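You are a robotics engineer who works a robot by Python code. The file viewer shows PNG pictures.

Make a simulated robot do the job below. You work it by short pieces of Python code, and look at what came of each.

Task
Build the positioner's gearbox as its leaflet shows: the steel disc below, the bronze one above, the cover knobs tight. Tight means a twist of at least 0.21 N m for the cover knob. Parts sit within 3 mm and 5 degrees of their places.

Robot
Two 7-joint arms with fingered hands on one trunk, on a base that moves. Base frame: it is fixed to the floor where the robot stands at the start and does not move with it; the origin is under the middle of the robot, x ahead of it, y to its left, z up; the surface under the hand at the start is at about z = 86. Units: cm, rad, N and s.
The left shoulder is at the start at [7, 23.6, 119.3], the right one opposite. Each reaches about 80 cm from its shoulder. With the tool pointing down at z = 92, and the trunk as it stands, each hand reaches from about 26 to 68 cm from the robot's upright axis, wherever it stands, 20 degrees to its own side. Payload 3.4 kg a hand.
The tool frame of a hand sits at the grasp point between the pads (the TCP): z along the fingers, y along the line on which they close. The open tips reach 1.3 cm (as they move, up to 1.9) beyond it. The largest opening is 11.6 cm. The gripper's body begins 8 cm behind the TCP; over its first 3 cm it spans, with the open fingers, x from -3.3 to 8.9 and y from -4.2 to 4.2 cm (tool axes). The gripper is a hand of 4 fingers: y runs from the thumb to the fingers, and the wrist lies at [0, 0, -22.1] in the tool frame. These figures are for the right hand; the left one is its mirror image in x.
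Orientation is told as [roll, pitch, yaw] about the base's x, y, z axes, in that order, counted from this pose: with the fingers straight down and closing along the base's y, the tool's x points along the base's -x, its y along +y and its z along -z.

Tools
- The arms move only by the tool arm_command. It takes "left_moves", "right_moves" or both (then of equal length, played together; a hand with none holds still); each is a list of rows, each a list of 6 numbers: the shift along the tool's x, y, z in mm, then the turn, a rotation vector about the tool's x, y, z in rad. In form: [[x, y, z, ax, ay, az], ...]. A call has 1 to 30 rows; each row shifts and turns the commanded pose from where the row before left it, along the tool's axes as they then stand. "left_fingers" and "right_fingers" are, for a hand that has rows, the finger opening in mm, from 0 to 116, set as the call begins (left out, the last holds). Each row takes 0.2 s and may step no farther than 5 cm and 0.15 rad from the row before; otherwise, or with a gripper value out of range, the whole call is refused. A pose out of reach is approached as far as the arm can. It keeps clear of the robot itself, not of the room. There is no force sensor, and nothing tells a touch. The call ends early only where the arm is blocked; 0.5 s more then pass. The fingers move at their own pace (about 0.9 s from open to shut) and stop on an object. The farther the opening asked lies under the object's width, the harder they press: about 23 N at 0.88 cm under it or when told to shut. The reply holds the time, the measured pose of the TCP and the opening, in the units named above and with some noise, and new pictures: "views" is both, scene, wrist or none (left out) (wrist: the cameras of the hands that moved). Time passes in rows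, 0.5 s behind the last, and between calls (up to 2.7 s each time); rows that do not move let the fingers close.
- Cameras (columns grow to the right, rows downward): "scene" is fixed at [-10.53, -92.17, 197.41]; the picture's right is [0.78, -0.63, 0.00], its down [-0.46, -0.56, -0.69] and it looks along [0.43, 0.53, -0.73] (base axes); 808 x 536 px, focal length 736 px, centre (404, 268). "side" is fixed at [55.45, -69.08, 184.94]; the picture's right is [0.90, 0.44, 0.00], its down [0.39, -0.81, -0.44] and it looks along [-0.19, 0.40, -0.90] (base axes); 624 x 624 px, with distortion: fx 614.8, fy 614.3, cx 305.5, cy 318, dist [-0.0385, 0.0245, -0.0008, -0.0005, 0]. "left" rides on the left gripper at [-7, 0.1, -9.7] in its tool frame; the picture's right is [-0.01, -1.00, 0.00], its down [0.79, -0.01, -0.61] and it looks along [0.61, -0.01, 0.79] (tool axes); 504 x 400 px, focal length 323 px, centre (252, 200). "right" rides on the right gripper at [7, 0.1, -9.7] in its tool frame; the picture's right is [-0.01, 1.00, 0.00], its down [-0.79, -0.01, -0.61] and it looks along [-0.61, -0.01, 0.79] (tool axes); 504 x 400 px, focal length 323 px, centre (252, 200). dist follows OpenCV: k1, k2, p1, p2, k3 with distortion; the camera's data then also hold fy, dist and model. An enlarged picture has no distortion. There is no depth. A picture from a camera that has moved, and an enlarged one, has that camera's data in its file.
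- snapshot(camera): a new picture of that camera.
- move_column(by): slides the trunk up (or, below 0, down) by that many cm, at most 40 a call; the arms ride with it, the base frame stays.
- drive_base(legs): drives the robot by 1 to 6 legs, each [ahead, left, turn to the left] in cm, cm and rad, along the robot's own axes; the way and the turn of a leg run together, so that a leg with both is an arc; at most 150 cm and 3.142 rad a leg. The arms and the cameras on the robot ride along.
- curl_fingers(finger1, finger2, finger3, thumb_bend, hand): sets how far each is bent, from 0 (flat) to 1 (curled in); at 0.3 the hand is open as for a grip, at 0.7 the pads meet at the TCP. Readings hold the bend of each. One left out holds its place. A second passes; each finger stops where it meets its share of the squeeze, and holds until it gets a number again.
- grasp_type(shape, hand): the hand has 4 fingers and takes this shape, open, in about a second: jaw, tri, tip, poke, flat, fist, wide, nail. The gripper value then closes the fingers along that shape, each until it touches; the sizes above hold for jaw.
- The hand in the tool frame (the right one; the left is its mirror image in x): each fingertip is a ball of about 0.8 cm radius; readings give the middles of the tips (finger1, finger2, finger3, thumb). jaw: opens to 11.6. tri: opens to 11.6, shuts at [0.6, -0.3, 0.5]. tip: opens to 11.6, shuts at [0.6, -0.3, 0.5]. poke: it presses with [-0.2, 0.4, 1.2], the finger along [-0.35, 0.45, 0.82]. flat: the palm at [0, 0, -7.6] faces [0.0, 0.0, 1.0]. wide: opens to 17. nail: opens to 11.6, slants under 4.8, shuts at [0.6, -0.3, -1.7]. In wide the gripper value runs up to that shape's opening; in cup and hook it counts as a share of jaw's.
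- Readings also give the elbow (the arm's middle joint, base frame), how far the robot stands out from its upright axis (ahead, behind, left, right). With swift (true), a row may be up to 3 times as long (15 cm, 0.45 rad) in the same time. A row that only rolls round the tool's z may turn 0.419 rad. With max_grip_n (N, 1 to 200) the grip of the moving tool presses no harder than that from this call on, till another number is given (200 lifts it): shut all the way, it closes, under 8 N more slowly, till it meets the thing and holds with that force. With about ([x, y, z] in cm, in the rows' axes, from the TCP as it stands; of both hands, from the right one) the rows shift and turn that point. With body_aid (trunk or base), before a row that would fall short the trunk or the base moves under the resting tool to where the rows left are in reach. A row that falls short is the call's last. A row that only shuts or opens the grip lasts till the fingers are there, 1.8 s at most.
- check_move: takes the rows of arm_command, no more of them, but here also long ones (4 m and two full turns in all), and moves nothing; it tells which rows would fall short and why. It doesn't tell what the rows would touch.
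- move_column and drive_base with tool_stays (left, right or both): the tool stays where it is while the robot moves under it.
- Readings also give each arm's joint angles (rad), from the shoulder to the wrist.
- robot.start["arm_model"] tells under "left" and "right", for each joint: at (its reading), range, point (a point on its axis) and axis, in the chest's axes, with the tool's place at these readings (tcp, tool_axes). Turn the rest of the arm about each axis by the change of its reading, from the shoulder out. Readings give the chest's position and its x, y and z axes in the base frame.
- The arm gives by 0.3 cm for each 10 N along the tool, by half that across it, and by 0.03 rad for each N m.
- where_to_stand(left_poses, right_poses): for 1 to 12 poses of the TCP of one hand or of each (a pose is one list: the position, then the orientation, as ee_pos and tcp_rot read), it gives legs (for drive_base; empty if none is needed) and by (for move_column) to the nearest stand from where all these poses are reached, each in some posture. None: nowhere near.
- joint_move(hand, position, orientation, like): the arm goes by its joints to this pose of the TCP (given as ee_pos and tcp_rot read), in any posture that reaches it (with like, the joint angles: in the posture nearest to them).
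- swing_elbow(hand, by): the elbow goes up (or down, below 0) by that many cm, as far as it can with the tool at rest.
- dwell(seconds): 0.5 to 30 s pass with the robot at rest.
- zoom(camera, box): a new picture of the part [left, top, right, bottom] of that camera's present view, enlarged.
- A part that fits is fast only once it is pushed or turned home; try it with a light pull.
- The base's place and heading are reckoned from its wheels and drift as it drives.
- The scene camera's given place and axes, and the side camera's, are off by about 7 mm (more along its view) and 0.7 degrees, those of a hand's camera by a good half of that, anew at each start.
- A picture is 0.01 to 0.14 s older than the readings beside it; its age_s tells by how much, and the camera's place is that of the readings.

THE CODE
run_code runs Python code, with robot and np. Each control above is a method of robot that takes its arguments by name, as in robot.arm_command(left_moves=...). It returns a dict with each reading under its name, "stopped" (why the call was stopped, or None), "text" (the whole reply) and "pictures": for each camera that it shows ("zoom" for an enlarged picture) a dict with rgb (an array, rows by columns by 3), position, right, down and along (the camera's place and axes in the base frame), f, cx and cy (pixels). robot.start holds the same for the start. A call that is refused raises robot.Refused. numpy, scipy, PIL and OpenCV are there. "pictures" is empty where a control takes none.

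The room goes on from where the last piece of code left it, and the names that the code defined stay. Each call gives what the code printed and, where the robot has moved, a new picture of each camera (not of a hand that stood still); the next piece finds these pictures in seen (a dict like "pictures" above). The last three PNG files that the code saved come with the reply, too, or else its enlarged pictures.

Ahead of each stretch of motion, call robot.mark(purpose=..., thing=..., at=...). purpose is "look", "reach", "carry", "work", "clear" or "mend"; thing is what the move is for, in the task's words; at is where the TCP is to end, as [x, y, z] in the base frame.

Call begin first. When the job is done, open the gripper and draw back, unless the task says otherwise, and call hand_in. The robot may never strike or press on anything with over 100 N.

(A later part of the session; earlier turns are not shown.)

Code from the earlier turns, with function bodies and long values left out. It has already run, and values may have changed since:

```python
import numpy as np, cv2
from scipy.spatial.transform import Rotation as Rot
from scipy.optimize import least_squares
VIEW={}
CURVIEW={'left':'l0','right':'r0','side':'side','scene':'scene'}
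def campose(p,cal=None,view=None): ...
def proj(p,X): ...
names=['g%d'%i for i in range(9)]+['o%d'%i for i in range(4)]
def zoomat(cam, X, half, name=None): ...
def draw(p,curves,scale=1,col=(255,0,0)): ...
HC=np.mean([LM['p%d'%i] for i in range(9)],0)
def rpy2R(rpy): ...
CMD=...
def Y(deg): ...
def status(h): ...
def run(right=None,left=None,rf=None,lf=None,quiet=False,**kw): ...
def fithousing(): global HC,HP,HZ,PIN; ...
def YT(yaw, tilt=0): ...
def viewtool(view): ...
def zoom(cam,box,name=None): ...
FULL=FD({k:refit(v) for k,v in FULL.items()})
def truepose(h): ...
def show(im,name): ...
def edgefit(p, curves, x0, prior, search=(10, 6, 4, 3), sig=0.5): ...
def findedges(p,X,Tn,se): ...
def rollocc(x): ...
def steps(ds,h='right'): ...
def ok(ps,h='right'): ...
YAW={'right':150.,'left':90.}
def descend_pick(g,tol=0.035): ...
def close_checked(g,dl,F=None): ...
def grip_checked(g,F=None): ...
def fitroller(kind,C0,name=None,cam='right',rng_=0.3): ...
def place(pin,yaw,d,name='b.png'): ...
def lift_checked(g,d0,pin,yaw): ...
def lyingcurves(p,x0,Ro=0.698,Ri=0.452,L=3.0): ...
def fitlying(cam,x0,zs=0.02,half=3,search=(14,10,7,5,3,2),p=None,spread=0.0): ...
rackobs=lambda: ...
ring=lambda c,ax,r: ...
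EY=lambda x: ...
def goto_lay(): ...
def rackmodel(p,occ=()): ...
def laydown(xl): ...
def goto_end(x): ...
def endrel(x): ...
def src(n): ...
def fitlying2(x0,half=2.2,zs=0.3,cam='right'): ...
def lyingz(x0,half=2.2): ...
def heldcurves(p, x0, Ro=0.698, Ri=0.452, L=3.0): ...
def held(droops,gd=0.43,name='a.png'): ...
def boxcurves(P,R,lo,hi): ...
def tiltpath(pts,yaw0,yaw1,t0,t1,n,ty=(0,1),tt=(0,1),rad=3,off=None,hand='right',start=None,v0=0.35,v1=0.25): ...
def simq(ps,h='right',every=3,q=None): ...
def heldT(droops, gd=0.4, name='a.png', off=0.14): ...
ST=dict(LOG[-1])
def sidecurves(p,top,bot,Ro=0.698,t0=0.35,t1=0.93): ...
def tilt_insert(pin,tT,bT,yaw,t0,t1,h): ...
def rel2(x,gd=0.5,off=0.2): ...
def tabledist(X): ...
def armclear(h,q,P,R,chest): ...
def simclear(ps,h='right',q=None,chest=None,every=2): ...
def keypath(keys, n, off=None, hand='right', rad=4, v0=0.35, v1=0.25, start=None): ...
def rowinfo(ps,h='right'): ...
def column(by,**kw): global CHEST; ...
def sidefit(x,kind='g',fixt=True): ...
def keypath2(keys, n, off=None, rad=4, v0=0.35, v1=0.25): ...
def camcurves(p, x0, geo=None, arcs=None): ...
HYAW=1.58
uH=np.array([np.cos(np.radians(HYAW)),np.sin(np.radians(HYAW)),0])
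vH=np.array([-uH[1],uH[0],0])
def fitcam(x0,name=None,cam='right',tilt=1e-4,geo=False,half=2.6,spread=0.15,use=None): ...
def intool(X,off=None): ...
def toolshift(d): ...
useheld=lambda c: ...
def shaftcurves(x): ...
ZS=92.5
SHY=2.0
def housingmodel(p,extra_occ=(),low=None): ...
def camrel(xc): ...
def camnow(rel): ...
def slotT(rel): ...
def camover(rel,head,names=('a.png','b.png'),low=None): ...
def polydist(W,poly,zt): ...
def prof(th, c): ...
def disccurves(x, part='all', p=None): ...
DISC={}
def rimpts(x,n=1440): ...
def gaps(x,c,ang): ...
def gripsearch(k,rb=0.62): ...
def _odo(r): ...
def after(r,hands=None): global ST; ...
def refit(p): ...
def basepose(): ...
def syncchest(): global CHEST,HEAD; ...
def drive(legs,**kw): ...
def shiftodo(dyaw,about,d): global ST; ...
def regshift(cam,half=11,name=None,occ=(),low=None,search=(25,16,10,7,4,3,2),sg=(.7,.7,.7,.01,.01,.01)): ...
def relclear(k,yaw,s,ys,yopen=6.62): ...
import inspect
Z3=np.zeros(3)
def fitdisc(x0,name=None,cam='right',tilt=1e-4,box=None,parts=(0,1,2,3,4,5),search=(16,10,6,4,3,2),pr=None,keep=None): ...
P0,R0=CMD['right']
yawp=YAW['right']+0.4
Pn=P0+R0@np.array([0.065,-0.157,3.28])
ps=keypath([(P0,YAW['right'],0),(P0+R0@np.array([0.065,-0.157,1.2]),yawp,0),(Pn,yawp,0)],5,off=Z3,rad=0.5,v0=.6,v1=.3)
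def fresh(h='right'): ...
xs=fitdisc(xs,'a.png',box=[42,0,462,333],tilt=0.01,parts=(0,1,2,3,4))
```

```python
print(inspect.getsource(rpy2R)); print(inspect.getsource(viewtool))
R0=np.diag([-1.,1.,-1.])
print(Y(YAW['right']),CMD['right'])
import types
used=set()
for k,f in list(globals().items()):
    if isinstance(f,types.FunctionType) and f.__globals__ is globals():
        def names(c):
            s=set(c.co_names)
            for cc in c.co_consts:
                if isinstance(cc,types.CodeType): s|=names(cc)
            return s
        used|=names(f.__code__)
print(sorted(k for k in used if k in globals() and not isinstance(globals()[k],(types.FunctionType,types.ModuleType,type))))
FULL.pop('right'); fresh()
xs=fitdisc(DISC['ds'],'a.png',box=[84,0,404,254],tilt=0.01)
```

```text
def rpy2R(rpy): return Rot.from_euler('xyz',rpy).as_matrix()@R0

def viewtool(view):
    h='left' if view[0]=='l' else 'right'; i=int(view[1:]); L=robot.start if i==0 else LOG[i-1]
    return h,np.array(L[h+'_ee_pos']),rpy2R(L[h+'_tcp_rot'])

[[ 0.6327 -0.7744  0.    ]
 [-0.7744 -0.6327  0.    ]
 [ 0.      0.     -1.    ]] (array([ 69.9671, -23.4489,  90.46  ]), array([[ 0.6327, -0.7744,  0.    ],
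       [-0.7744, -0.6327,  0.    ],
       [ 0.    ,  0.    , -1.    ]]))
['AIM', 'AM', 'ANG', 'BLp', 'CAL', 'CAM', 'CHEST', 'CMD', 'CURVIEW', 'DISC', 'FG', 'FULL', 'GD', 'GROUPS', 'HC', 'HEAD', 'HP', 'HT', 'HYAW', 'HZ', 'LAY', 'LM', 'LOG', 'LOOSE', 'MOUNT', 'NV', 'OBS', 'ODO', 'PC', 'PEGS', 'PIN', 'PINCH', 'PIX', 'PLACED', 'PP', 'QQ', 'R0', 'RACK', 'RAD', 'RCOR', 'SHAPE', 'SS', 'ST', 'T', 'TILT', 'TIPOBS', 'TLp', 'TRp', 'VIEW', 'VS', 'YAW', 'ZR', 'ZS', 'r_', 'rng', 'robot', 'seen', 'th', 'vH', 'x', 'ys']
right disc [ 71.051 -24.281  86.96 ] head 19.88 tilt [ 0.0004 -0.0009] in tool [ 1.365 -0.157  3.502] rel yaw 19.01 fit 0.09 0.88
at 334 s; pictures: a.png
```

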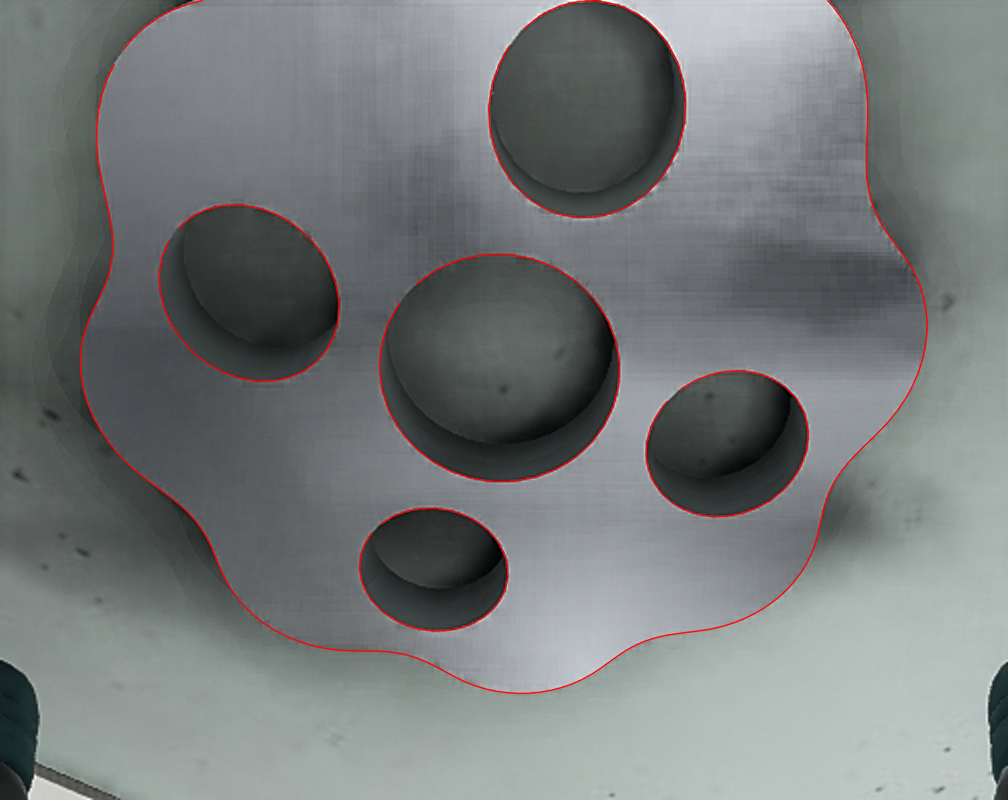

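```python
def rpy2R(rpy): return Rot.from_euler('xyz',rpy).as_matrix()@np.diag([-1.,1.,-1.])
Pa,Ra=CMD['right']; yawp=YAW['right']+0.4
Pn=Pa+Ra@np.array([0.065,-0.157,3.28])
ps=keypath([(Pa,YAW['right'],0),(Pa+Ra@np.array([0.065,-0.157,1.2]),yawp,0),(Pn,yawp,0)],5,off=Z3,rad=0.5,v0=.6,v1=.3); rowinfo(ps)
run(right=ps,rf=122); YAW['right']=yawp
def fresh(h='right'):
    if h not in FULL:
        p=robot.snapshot(camera=h)['pictures'][h]; FULL[h]=refit(dict(p,cam=h,view=CURVIEW[h]))
fresh()
xs=fitdisc(xs,'a.png',box=[42,0,462,333],tilt=0.01,parts=(0,1,2,3,4))
```

```text
max step 8.0 max turn 0.003 n 5
right t 335.5 pos [ 70.188 -23.284  87.25 ] rpy [0.001, 0.002, 2.2575] err [0.06 0.12 0.07] [-0.002 -0.001 -0.005] w 12.18 stop None
   tips [[1.93, 6.91, 0.34], [-1.86, 6.89, 0.31], [-1.87, -6.89, 0.3], [1.84, -6.86, 0.37]] q [1.419, 1.021, -1.421, 1.251, -1.655, 1.566, 0.236] chest [2.51, -26.16, 112.02]
right disc [ 70.917 -24.292  87.046] head 19.86 tilt [-0.0001 -0.0014] in tool [1.241 0.076 0.207] rel yaw 19.52 fit 0.1 0.99
at 335 s; pictures: scene, right, side, a.png
```

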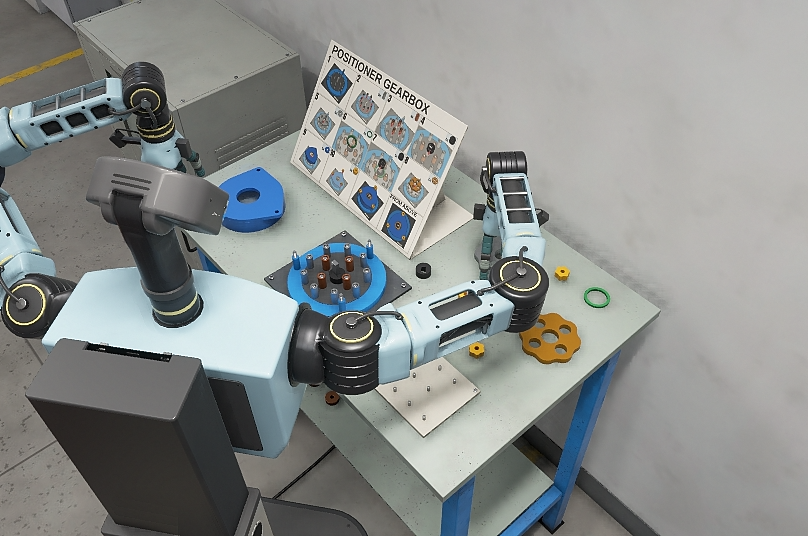

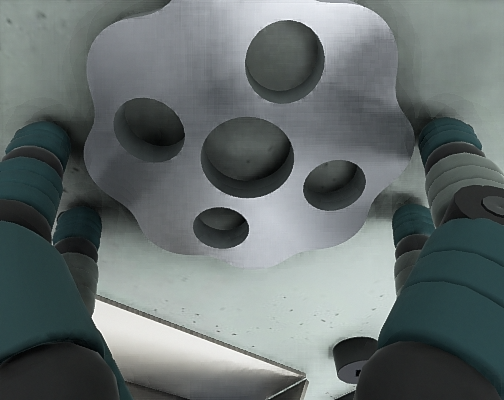

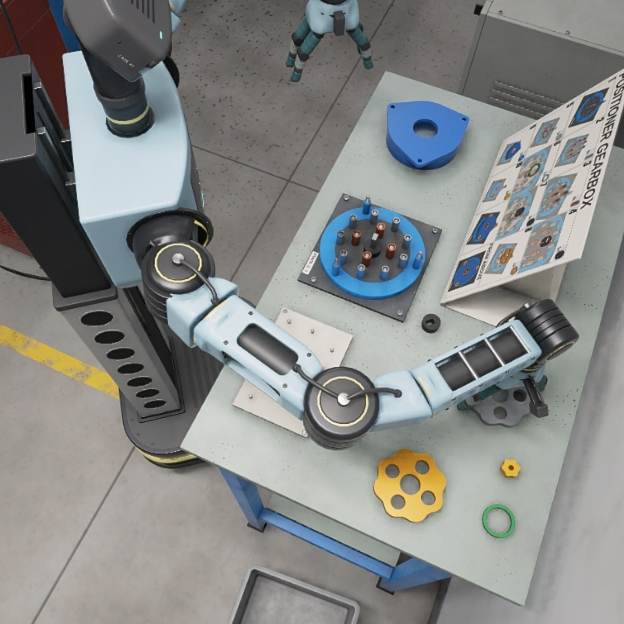

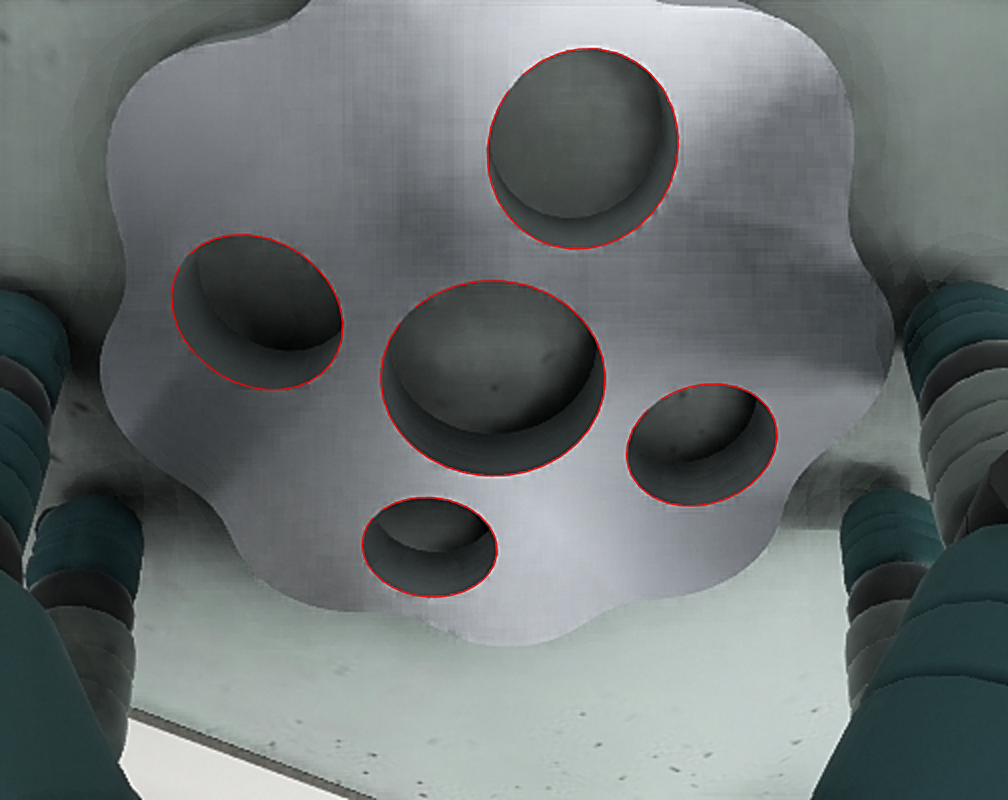

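```python
run(right=steps([[0,0,-0.08]]*5),rf=0,max_grip_n=200)
fresh()
xs=fitdisc(xs,'a.png',box=[42,0,462,333],tilt=0.01,parts=(0,1,2,3,4))
print({k:v for k,v in ST.items() if k.startswith('right')})
```

```text
right t 337.5 pos [ 70.168 -23.304  87.24 ] rpy [0.0, 0.002, 2.2555] err [0.04 0.1  0.14] [-0.002 -0.001 -0.007] w 10.17 stop None
   tips [[1.82, 6.24, 0.53], [-1.86, 5.18, 0.5], [-1.96, -4.9, 0.49], [1.86, -6.0, 0.63]] q [1.419, 1.021, -1.421, 1.253, -1.656, 1.564, 0.239] chest [2.53, -26.12, 112.16]
right disc [ 70.929 -24.288  87.053] head 19.84 tilt [ 0.0007 -0.0016] in tool [1.243 0.033 0.19 ] rel yaw 19.42 fit 0.1 1.0
{'right_ee_pos': [70.168, -23.304, 87.24], 'right_tcp_rot': [0.0, 0.002, 2.2555], 'right_grip_width': 10.17, 'right_shape': 'wide', 'right_bend': [0.32, 0.4, 0.42, 0.32], 'right_fingertips': [[1.82, 6.24, 0.53], [-1.86, 5.18, 0.5], [-1.96, -4.9, 0.49], [1.86, -6.0, 0.63]], 'right_joint angles': [1.419, 1.021, -1.421, 1.253, -1.656, 1.564, 0.239], 'right_elbow': [49.5, -46.1, 110.1], "right joints allow a turn about the tool's z of": [2.793, -3.142], 'right_raw': ([70.34, -23.13, 87.24], [0.0, 0.002, 2.259], [49.73, -45.98, 110.13])}
at 338 s; pictures: scene, right, side, a.png
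```

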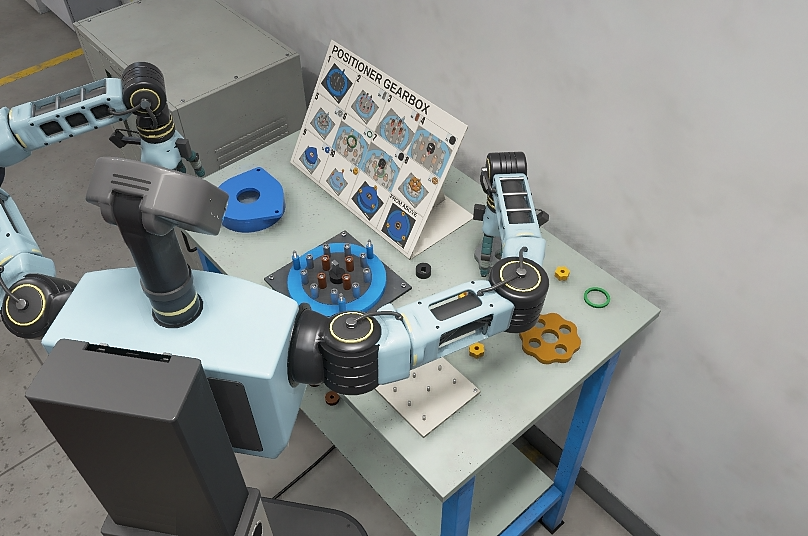

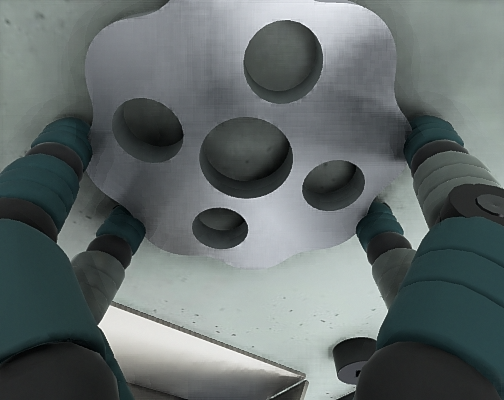

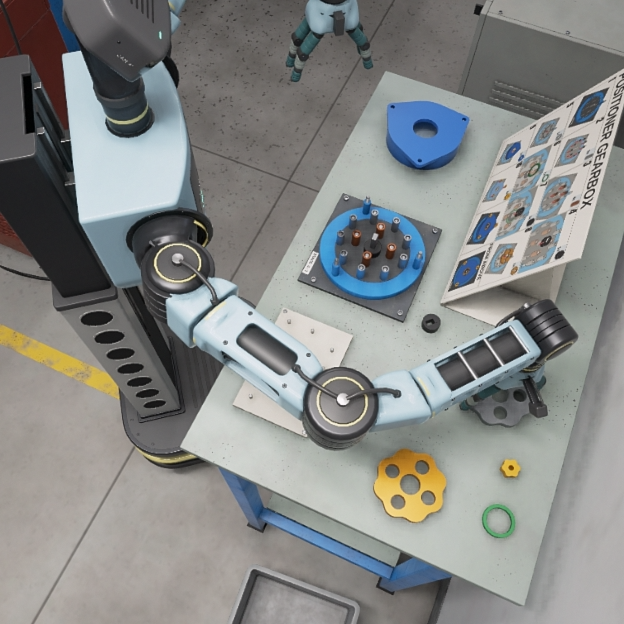

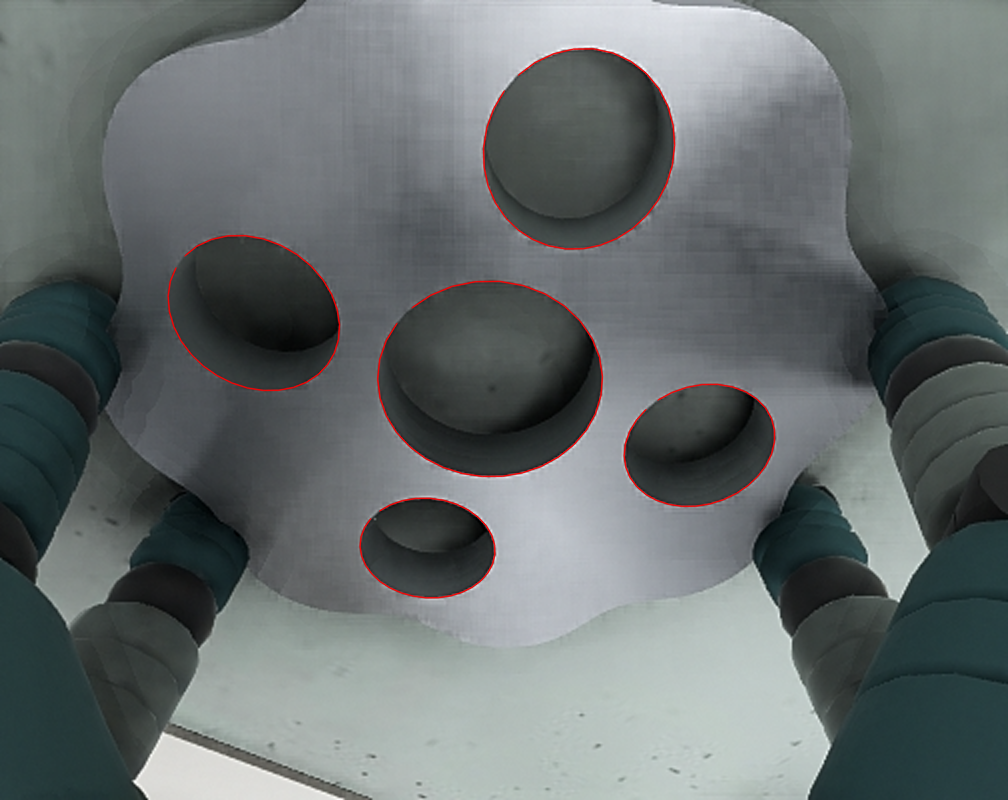

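```python
Ctar=np.r_[HC[:2]-0.3*vH[:2],88.05+1.19]; print(Ctar,vH,uH)
Ptar=Ctar-Y(111)@np.array([1.243,0.033,0.19])
robot.mark(purpose='carry',thing='steel disc',at=[float(v) for v in Ptar])
def discrel(xd):
    P,R=truepose('right'); u=np.array([np.cos(xd[3]),np.sin(xd[3]),0]); M=Rot.from_rotvec([xd[4],xd[5],0]).as_matrix()
    return R.T@(xd[:3]-P),R.T@M@u,R.T@M[:,2],xd[6:]
def discnow(rel):
    P,R=truepose('right'); u=R@rel[1]; n=R@rel[2]; return np.r_[P+R@rel[0],np.arctan2(u[1],u[0]),-n[1],n[0],rel[3]]
drel=discrel(xs)
run(right=steps([[0,0,z] for z in(0.15,0.4,0.8,1.3,1.8,2.2,2.4)]))
fresh()
xs=fitdisc(discnow(drel),'a.png',box=[42,0,462,333],tilt=0.05,parts=(0,1,2,3,4)); drel2=discrel(xs); print(drel2[:3])
```

```text
[40.6934 -8.6106 89.24  ] [-0.0276  0.9996  0.    ] [0.9996 0.0276 0.    ]
right t 339.2 pos [ 70.169 -23.084  89.4  ] rpy [0.002, -0.002, 2.2595] err [ 0.04  0.32 -0.1 ] [ 0.     0.003 -0.003] w 10.14 stop None
   tips [[1.82, 6.24, 0.53], [-1.86, 5.18, 0.5], [-1.94, -4.83, 0.52], [1.92, -6.05, 0.37]] q [1.457, 1.023, -1.403, 1.258, -1.648, 1.618, 0.239] chest [2.57, -26.28, 112.09]
right disc [ 70.918 -24.064  89.159] head 20.2 tilt [0.0164 0.0128] in tool [1.233 0.043 0.238] rel yaw 19.24 fit 0.07 1.0
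(array([1.2332, 0.0433, 0.2383]), array([ 0.3294, -0.9442,  0.004 ]), array([ 0.0189,  0.0024, -0.9998]))
at 339 s; pictures: scene, right, side, a.png
```

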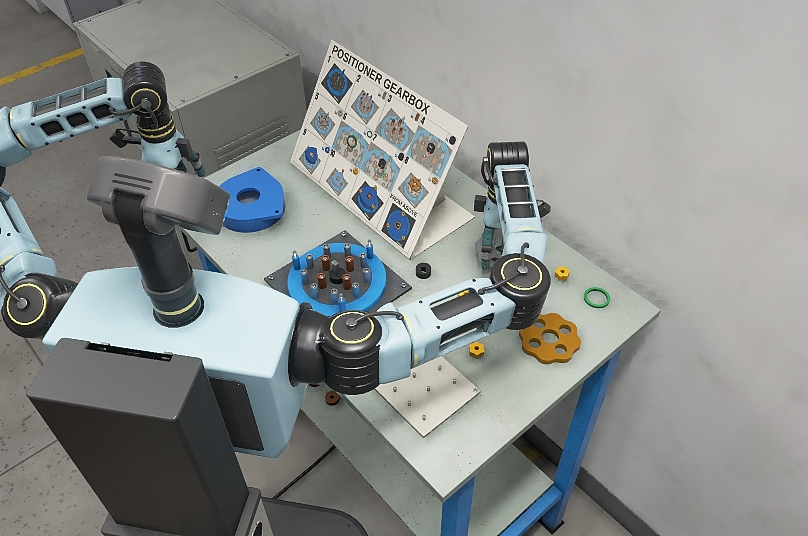

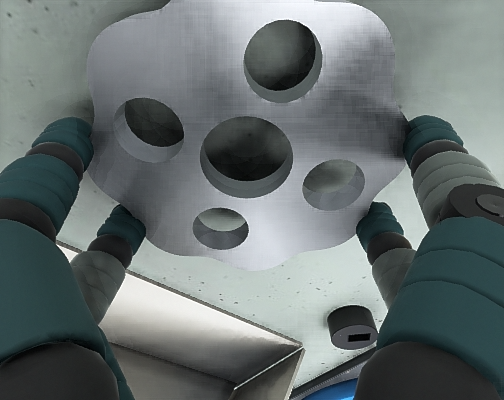

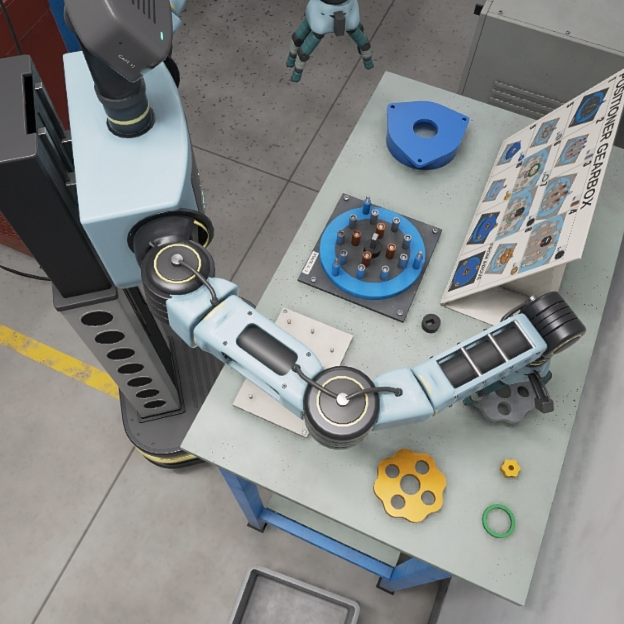

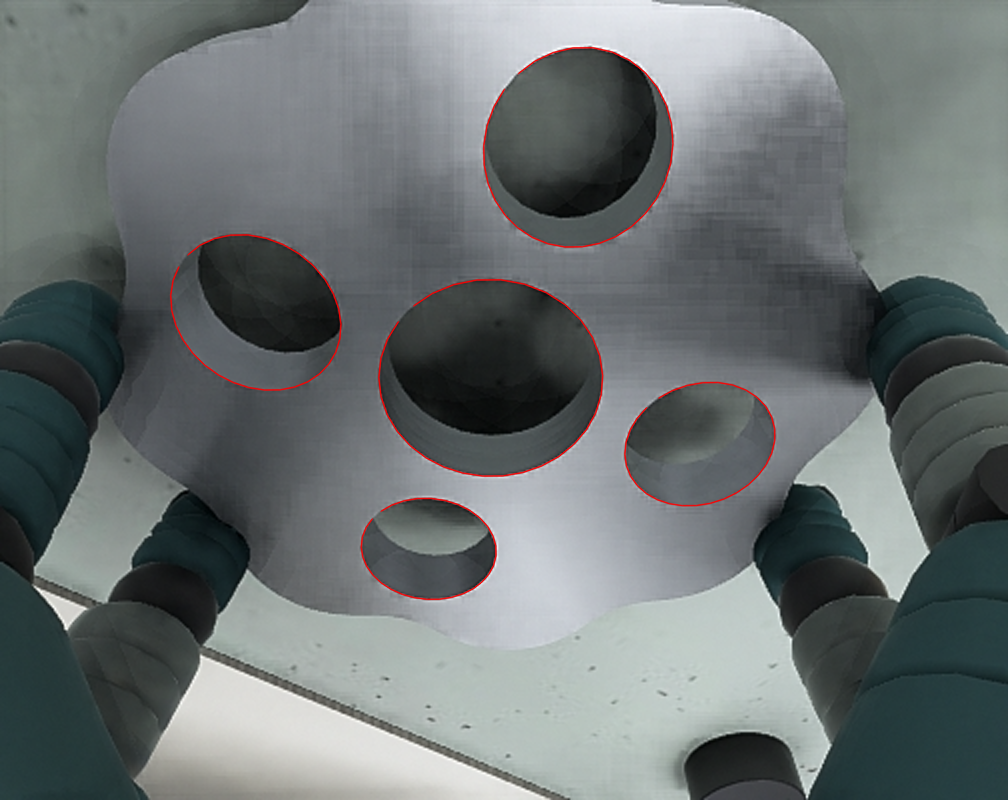

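```python
r=robot.dwell(seconds=1.0); after(r); fresh()
xs=fitdisc(discnow(drel2),'a.png',box=[42,0,462,333],tilt=0.05,parts=(0,1,2,3,4)); drel3=discrel(xs); print(drel3[:3]); status('right')
```

```text
right disc [ 70.928 -24.063  89.168] head 20.21 tilt [0.0165 0.0129] in tool [1.233 0.043 0.239] rel yaw 19.23 fit 0.07 1.0
(array([1.2326, 0.0434, 0.2394]), array([ 0.3294, -0.9442,  0.004 ]), array([ 0.0191,  0.0024, -0.9998]))
right t 340.2 pos [ 70.179 -23.084  89.41 ] rpy [0.002, -0.002, 2.2595] err [ 0.05  0.32 -0.09] [ 0.     0.003 -0.003] w 10.14 stop None
   tips [[1.82, 6.24, 0.53], [-1.86, 5.18, 0.5], [-1.94, -4.83, 0.52], [1.92, -6.05, 0.37]] q [1.457, 1.023, -1.403, 1.258, -1.648, 1.618, 0.239] chest [2.58, -26.28, 112.09]
at 340 s; pictures: scene, side, a.png
```

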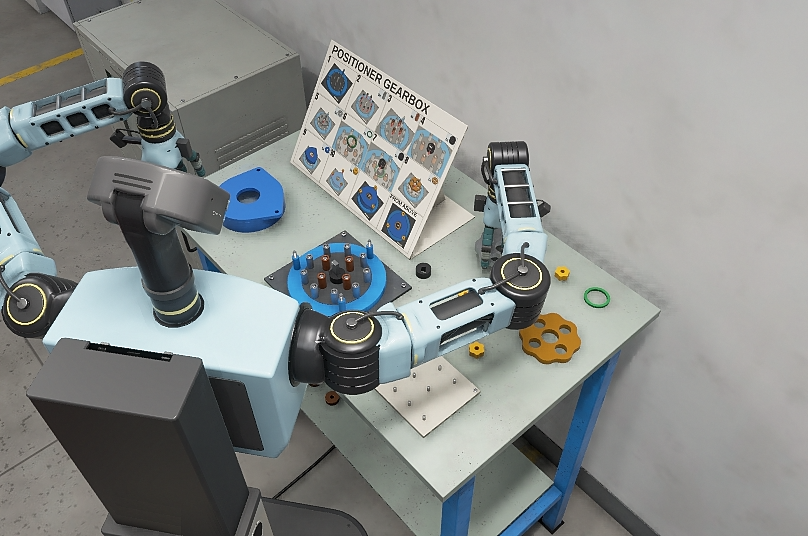

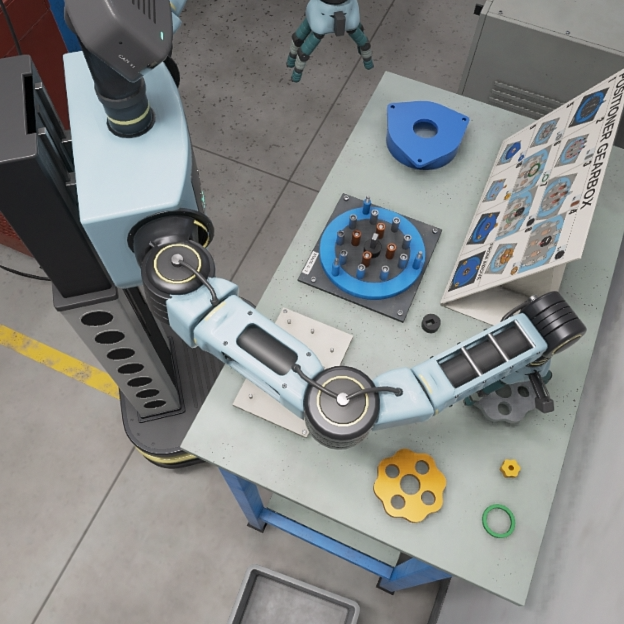

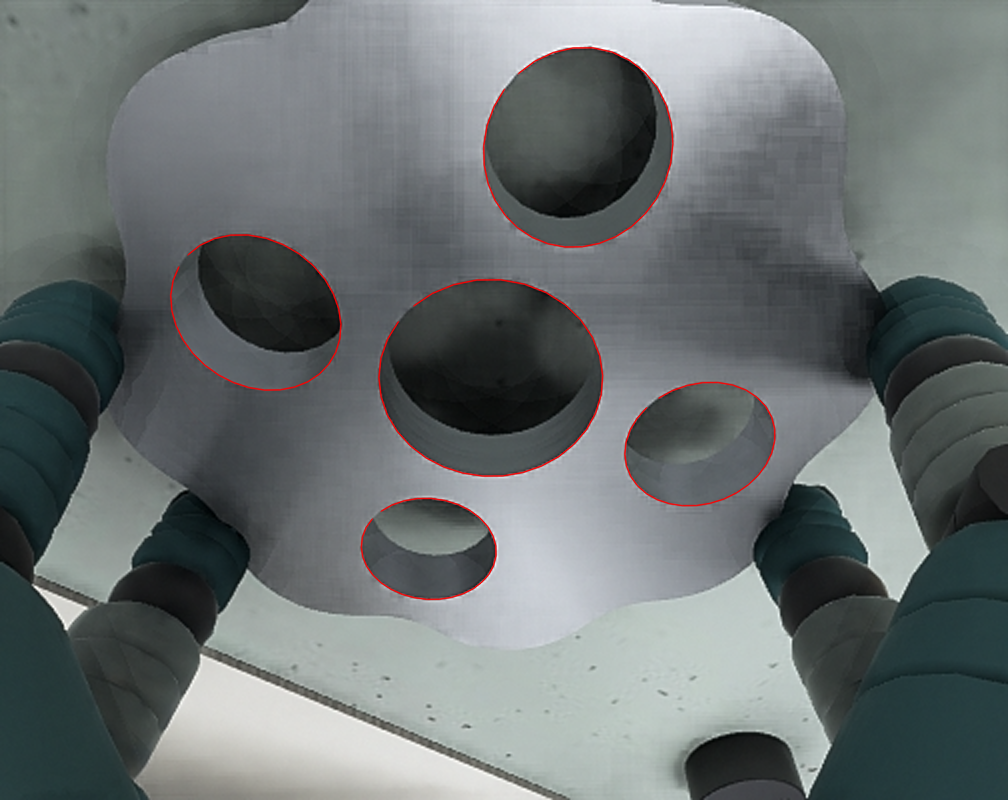

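```python
drel=drel3
yawh=90+19.23+HYAW; tl=-1.09
Rh=YT(yawh,tl); print(Rh@drel[2],np.degrees(np.arctan2((Rh@drel[1])[1],(Rh@drel[1])[0])))
Ch=Ctar.copy(); Ch[2]=93.4+1.19
Pe=Ch-Rh@drel[0]-np.array([0.05,0.2,-0.1]); print(Pe)
ps=keypath([(CMD['right'][0],YAW['right'],0),([63,-23.8,92.5],126,tl/2),([51,-23,95.0],119,tl),([43.5,-16.5,95.2],114,tl),(Pe,yawh,tl)],26,off=Z3,rad=5,v0=.2,v1=.15); rowinfo(ps); ok(ps); simq(ps,every=5)
run(right=ps); YAW['right']=yawh
fresh()
xs=fitdisc(discnow(drel),'a.png',box=[42,0,462,333],tilt=0.05,parts=(0,1,2,3,4)); drel=discrel(xs); print(drel[:3])
```

```text
[-0.0022 -0.0009  1.    ] 1.5786177182689014
[40.2445 -7.6389 94.9059]
max step 18.0 max turn 0.018 n 26
0 [ 1.45  1.04 -1.4   1.28 -1.65  1.62  0.25] 0.0 elbow [ 49. -46. 111.] wrist [ 70. -23. 112.]
5 [ 1.47  1.18 -1.38  1.63 -1.61  1.67  0.51] 0.0 elbow [ 48. -50. 111.] wrist [ 63. -24. 114.]
10 [ 1.49  1.28 -1.35  2.   -1.54  1.73  0.88] 0.0 elbow [ 47. -52. 112.] wrist [ 54. -23. 116.]
15 [ 1.52  1.14 -1.34  2.17 -1.49  1.75  1.28] 0.0 elbow [ 49. -49. 112.] wrist [ 46. -19. 117.]
20 [ 1.54  0.83 -1.37  2.07 -1.5   1.75  1.56] 0.0 elbow [ 50. -40. 112.] wrist [ 42. -11. 117.]
25 [ 1.55  0.66 -1.39  1.95 -1.52  1.75  1.63] 0.0 elbow [ 50. -36. 112.] wrist [ 40.  -7. 117.]
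right t 346.9 pos [40.354 -7.379 94.88 ] rpy [0.002, 0.023, 1.9315] err [ 0.11  0.26 -0.03] [-0.004  0.    -0.003] w 10.03 stop None
   tips [[1.87, 6.1, 0.56], [-1.86, 5.18, 0.5], [-1.91, -4.66, 0.54], [1.89, -5.87, 0.61]] q [1.566, 0.649, -1.407, 1.948, -1.513, 1.742, 1.642] chest [2.52, -26.07, 111.98]
right disc [40.796 -8.299 94.465] head 3.35 tilt [0.0357 0.0212] in tool [ 1.007 -0.09   0.437] rel yaw 17.29 fit 0.09 1.0
(array([ 1.0074, -0.0898,  0.4367]), array([ 0.2964, -0.9548,  0.0234]), array([ 0.0629, -0.005 , -0.998 ]))
at 347 s; pictures: scene, right, side, a.png
```

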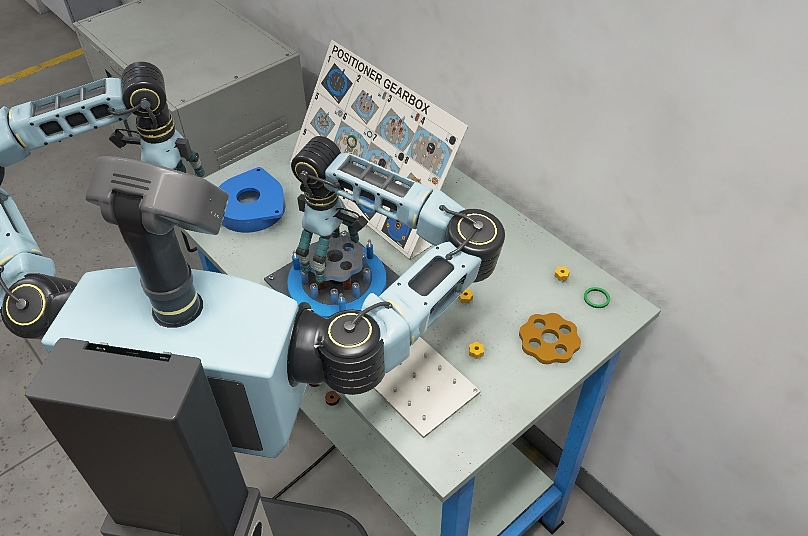

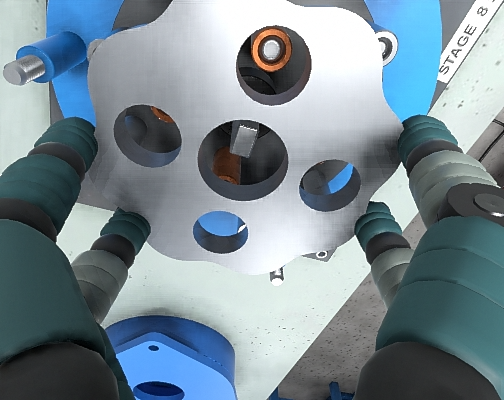

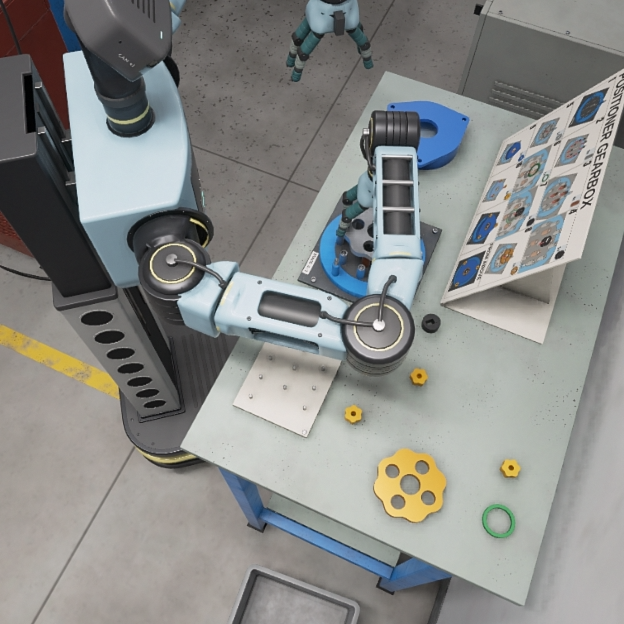

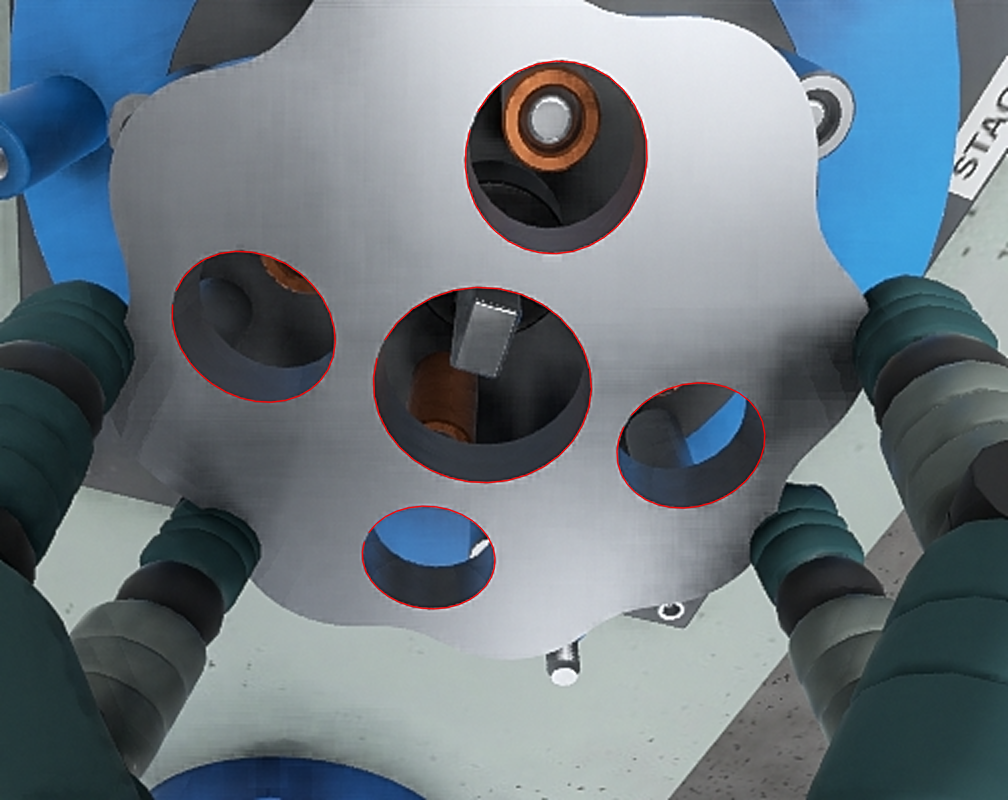

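```python
p=zoom('right',[0,0,504,400],'b.png')
```

```text
at 347 s; pictures: b.png
```

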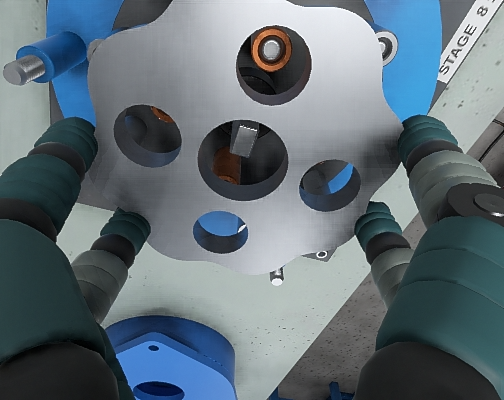

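```python
def discmask(p,X,xd,mg=0.06):
    o,_=campose(p); M=Rot.from_rotvec([xd[4],xd[5],0]).as_matrix()@Rot.from_euler('z',xd[3]).as_matrix()
    A=(X-xd[:3])@M; O=(o-xd[:3])@M; vis=np.ones(len(X),bool)
    for z in(0,-xd[10]/2,-xd[10]):
        t=(z-A[:,2])/(O[2]-A[:,2]); Q=A+(O-A)*t[:,None]; r=np.hypot(Q[:,0],Q[:,1]); th_=np.arctan2(Q[:,1],Q[:,0])
        mat=(r<prof(th_-xd[6],xd[11:16])+mg)&(r>xd[7]-mg)
        for k in range(4): mat&=np.hypot(Q[:,0]-xd[8]*np.cos(k*np.pi/2),Q[:,1]-xd[8]*np.sin(k*np.pi/2))>xd[9]-mg
        vis&=~(mat&(t>0))
    return vis
def regheld(rel,name=None,cam='right',box=(0,0,504,400),sg=(.3,.3,.3,.004,.004,.004),search=(10,7,4,3,2),low=None,shaft=True,extra=(),sc=2):
    ps_=[zoom(cam,b) for b in ([0,0,252,200],[252,0,504,200],[126,0,378,200],[126,100,378,300])] if box=='multi' else [zoom(cam,box)]
    p=ps_[0]; VIEW.pop(p['view'],None); Pa,Ra=truepose(cam); v=np.zeros(6); sg=np.array(sg); view=p['view']; VIEW[view]=v
    for se in search:
        data=[]
        for p in ps_:
            X,Tn,own=housingmodel(p,(),low)
            if shaft:
                cs=shaftcurves(np.r_[HC[:2],ZS,np.radians(SHY),1.3,0.74]); X=np.vstack([X]+cs); Tn=np.vstack([Tn]+[np.tile((c[-1]-c[0])/np.linalg.norm(c[-1]-c[0]),(len(c),1)) for c in cs]); own=np.r_[own,['sh']*32]
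            m=discmask(p,X,discnow(rel))
            for e in extra: m&=discmask(p,X,e)
            uv=proj(p,X); m&=(uv>3).all(1)&(uv[:,0]<500)&(uv[:,1]<396)
            if m.sum()<2: continue
            X,Tn,own=X[m],Tn[m],own[m]; E,N,w=findedges(p,X,Tn,se*(2 if box=='multi' else 1)); data.append((p,X,E,N,w,own))
        def f(v):
            VIEW[view]=v; return np.concatenate([w*((proj(p,X)-E)*N).sum(1)/0.7 for p,X,E,N,w,_ in data]+[v/sg])
        so=least_squares(f,v,loss='cauchy',f_scale=max(1.2,se/2),x_scale=sg); v=so.x; r=f(v)[:-6]*0.7
    own=np.concatenate([d[5] for d in data]); w=np.concatenate([d[4] for d in data])
    Pb,Rb=truepose(cam); print('reg',v.round(3),'n',len(r),'med',np.median(np.abs(r[w>.3])).round(2),'tcp shift',(Pb-Pa).round(3),{str(k):(int(((own==k)&(w>.3)).sum()),round(float(np.median(np.abs(r[(own==k)&(w>.3)]))),1)) for k in np.unique(own[w>.3])})
    xd=discnow(rel); print(' disc now',xd[:3].round(3),'head',(np.degrees(xd[3])).round(2),'tilt',xd[4:6].round(4))
    if name:
        ims=[draw(d[0],list(d[1]),sc if len(data)==1 else 1) for d in data]
        while len(ims)>1 and len(ims)<4: ims.append(ims[0]*0)
        show(ims[0] if len(ims)==1 else np.vstack([np.hstack(ims[:2]),np.hstack(ims[2:])]),name)
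    return xd
print(SHY,ZS)
xd=regheld(drel,'a.png'); xd=regheld(drel,'b.png',box='multi')
```

```text
2.0 92.5
reg [ 0.062 -0.094 -0.013 -0.001  0.001  0.002] n 148 med 0.33 tcp shift [-0.046 -0.098 -0.04 ] {'fl': (13, 0.2), 'p0': (4, 0.7), 'p1': (2, 0.5), 'p3': (2, 0.4), 'p4': (3, 0.3), 'p6': (13, 0.6), 'q0': (2, 2.2), 'q1': (7, 0.4), 'q3': (30, 0.4), 's0': (25, 0.3), 's1': (14, 0.2), 'sh': (32, 0.3)}
 disc now [40.748 -8.398 94.424] head 3.31 tilt [0.0356 0.0235]
reg [ 0.077 -0.093 -0.008 -0.001  0.001  0.002] n 283 med 0.34 tcp shift [-0.055 -0.099 -0.045] {'fl': (31, 0.2), 'p0': (4, 1.9), 'p1': (5, 0.6), 'p3': (2, 1.5), 'p4': (9, 0.3), 'p6': (15, 0.6), 'q0': (6, 2.6), 'q1': (21, 0.3), 'q3': (57, 1.2), 's0': (26, 0.4), 's1': (14, 0.3), 'sh': (90, 0.2)}
 disc now [40.739 -8.399 94.42 ] head 3.31 tilt [0.0357 0.0227]
at 347 s; pictures: a.png, b.png
```

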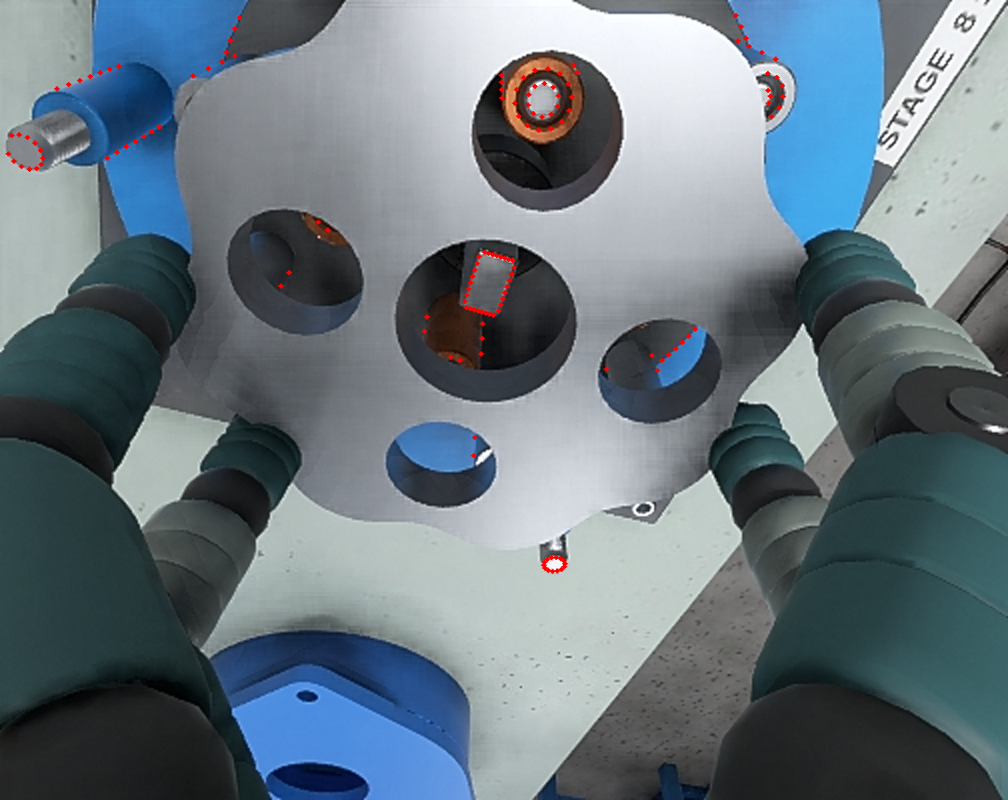

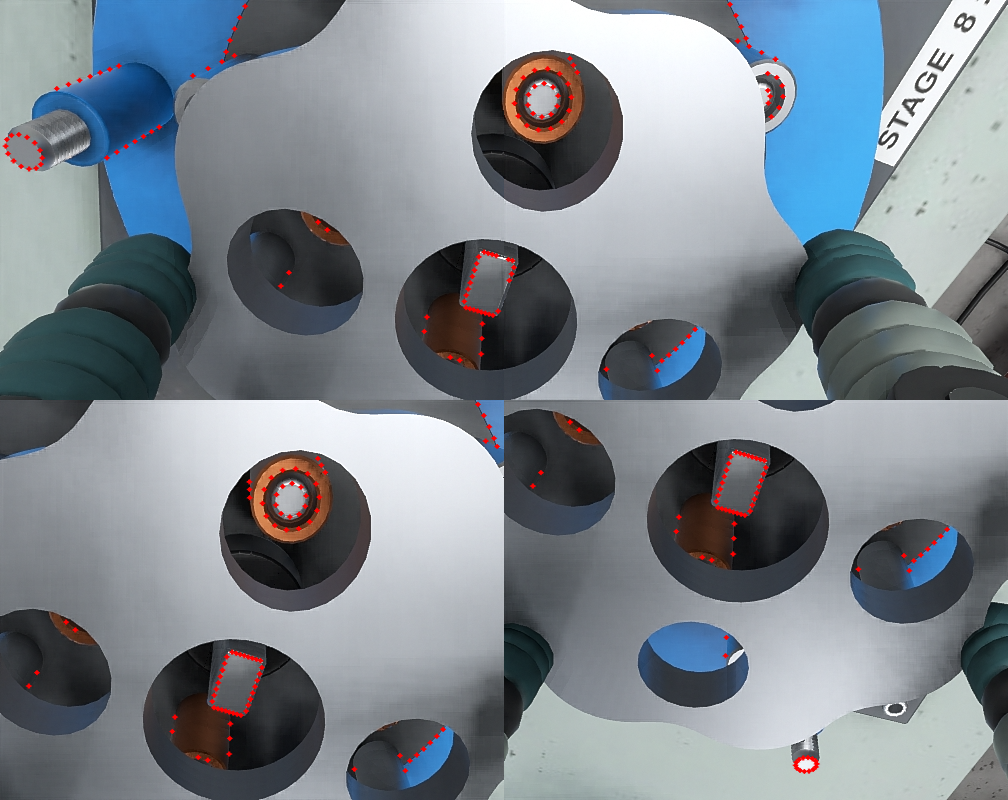

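```python
def posefor(rel,C,head,level=1.0):
    # true tool pose that puts the held thing's frame at C, heading head, level
    A=np.stack([rel[1],np.cross(rel[2],rel[1]),rel[2]],1); B=Rot.from_euler('z',head,degrees=True).as_matrix()
    R=B@A.T; return np.array(C)-R@rel[0],R
def cmdfor(Pt,Rt,h='right'):
    Pq,Rq=truepose(h); Pc,Rc=CMD[h]; D=Rt@Rq.T
    return Pc+(Pt-Pq),D@Rc
def fingerroom(Pt,Rt,tips=None,rr=0.8):
    tips=np.array(ST['right_fingertips']) if tips is None else np.array(tips); out=[]
    for c in tips:
        sg=np.sign(c[1]); th_=max(0,0.75-0.125*max(0,abs(c[1])-1.0)); d=np.array([0,sg*np.sin(th_),-np.cos(th_)])
        W=np.array([Pt+Rt@(c+d*t) for t in np.arange(0,4.1,0.5)]); best=[]
        for n,q in PIN.items():
            for r_o,zt in ([(0.7,HZ),(0.36,q[2])] if n[0]=='s' else [(0.7 if n[0]=='p' else .8,HZ)]):
                dr=np.maximum(0,np.linalg.norm(W[:,:2]-q[:2],axis=1)-r_o); dz=np.maximum(0,W[:,2]-zt); best.append((round(float((np.hypot(dr,dz)-rr).min()),2),n))
        out.append(sorted(best)[:2])
    return out
Pt,Rt=posefor(drel,Ctar,HYAW); print(Pt,Rot.from_matrix(Rt@np.diag([-1,1,-1.])).as_euler('xyz',degrees=True))
print(fingerroom(Pt,Rt)); print([(Pt+Rt@np.array(c)).round(2) for c in ST['right_fingertips']])
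print('open',fingerroom(Pt,Rt,[[1.9,6.6,.5],[-1.9,6.6,.5],[-1.9,-6.6,.5],[1.9,-6.6,.5]]))
# mesh clearance check
def mesh(C,head,xd):
    x_=np.r_[C,np.radians(head),0,0,xd[6:]]; rim=disccurves(x_)[-1]; hs=[np.array(C[:2])+xd[8]*np.array([np.cos(np.radians(head)+k*np.pi/2),np.sin(np.radians(head)+k*np.pi/2)]) for k in range(4)]
    th_=np.linspace(0,2*np.pi,1500); rim=np.array(C[:2])+prof(th_,xd[11:16])[:,None]*np.stack([np.cos(th_+np.radians(head)+xd[6]),np.sin(th_+np.radians(head)+xd[6])],1)
    a=[round(float(np.linalg.norm(rim-q[:2],axis=1).min()-0.698),3) for n,q in PIN.items() if n[0]=='p']
    b=[round(float(xd[9]-0.798-min(np.linalg.norm(h_-q[:2]) for h_ in hs)),3) for n,q in PIN.items() if n[0]=='q']
    return a,b
print(mesh(Ctar,HYAW,xs))
```

```text
[40.2725 -7.663  89.6121] [ -0.2863   3.6043 108.8585]
[[(0.36, 'p5'), (0.94, 'p6')], [(0.43, 'p5'), (0.79, 'p4')], [(0.18, 'p1'), (0.91, 'p2')], [(0.17, 'p0'), (0.86, 'q0')]]
[array([ 35.12, -11.43,  89.14]), array([34.78, -7.61, 88.97]), array([44.08, -4.38, 88.98]), array([46.45, -7.58, 89.15])]
open [[(0.49, 'p5'), (1.17, 'p6')], [(0.44, 'p5'), (1.73, 'p4')], [(-0.19, 'p1'), (2.02, 'p2')], [(0.4, 'p0'), (0.74, 's0')]]
([0.06, 0.061, 0.063, 0.063, 0.061, 0.06, 0.057, 0.054, 0.057], [0.051, 0.059, 0.052, 0.044])
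at 347 s; pictures: none, as the robot has not moved
```

```python
def slerp_to(Pn,Rn,fr,dz=None,h='right'):
    # fr: share of the sideways and turning correction in each row; dz: share of the height
    Pc,Rc=CMD[h]; rv=Rot.from_matrix(Rn@Rc.T).as_rotvec(); dz=fr if dz is None else dz
    return [(Pc+(Pn-Pc)*np.array([a,a,b]),Rot.from_rotvec(rv*a).as_matrix()@Rc) for a,b in zip(fr,dz)]
Pt,Rt=posefor(drel,np.r_[Ctar[:2],HZ+0.25+1.19],HYAW); Pn,Rn=cmdfor(Pt,Rt); print(Pn-CMD['right'][0])
ps=slerp_to(Pn,Rn,[.15,.4,.7,.9,1,1],[.08,.25,.5,.75,.92,1]); rowinfo(ps)
run(right=ps); fresh()
xs=fitdisc(discnow(drel),None,box=[42,0,462,333],tilt=0.05,parts=(0,1,2,3,4)); drel=discrel(xs); print(drel[:3])
xd=regheld(drel,'b.png',box='multi')
```

```text
[-0.0269 -0.1848 -1.9384]
max step 5.0 max turn 0.016 n 6
right t 348.8 pos [40.223 -7.429 93.03 ] rpy [-0.011, 0.06, 1.9025] err [0.01 0.39 0.06] [ 0.001 -0.002 -0.001] w 10.03 stop None
   tips [[1.87, 6.1, 0.56], [-1.86, 5.18, 0.5], [-1.91, -4.66, 0.54], [1.89, -5.87, 0.61]] q [1.545, 0.628, -1.445, 1.946, -1.555, 1.74, 1.682] chest [2.51, -26.06, 111.98]
right disc [40.648 -8.373 92.654] head 1.75 tilt [ 0.0049 -0.0037] in tool [ 1.007 -0.09   0.438] rel yaw 17.3 fit 0.12 0.99
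(array([ 1.0065, -0.0897,  0.4377]), array([ 0.2965, -0.9547,  0.024 ]), array([ 0.0632, -0.0055, -0.998 ]))
reg [ 0.028 -0.126 -0.014  0.001  0.001 -0.001] n 391 med 0.94 tcp shift [ 0.001 -0.129 -0.066] {'fl': (24, 0.4), 'p0': (14, 3.3), 'p3': (1, 2.4), 'p5': (3, 1.9), 'p6': (24, 1.8), 'q0': (78, 1.7), 'q1': (14, 2.0), 'q2': (57, 2.3), 'q3': (62, 0.8), 's0': (14, 0.6), 's1': (8, 0.7), 'sh': (92, 0.2)}
 disc now [40.651 -8.501 92.589] head 1.84 tilt [ 0.0038 -0.0039]
at 349 s; pictures: scene, right, side, b.png
```

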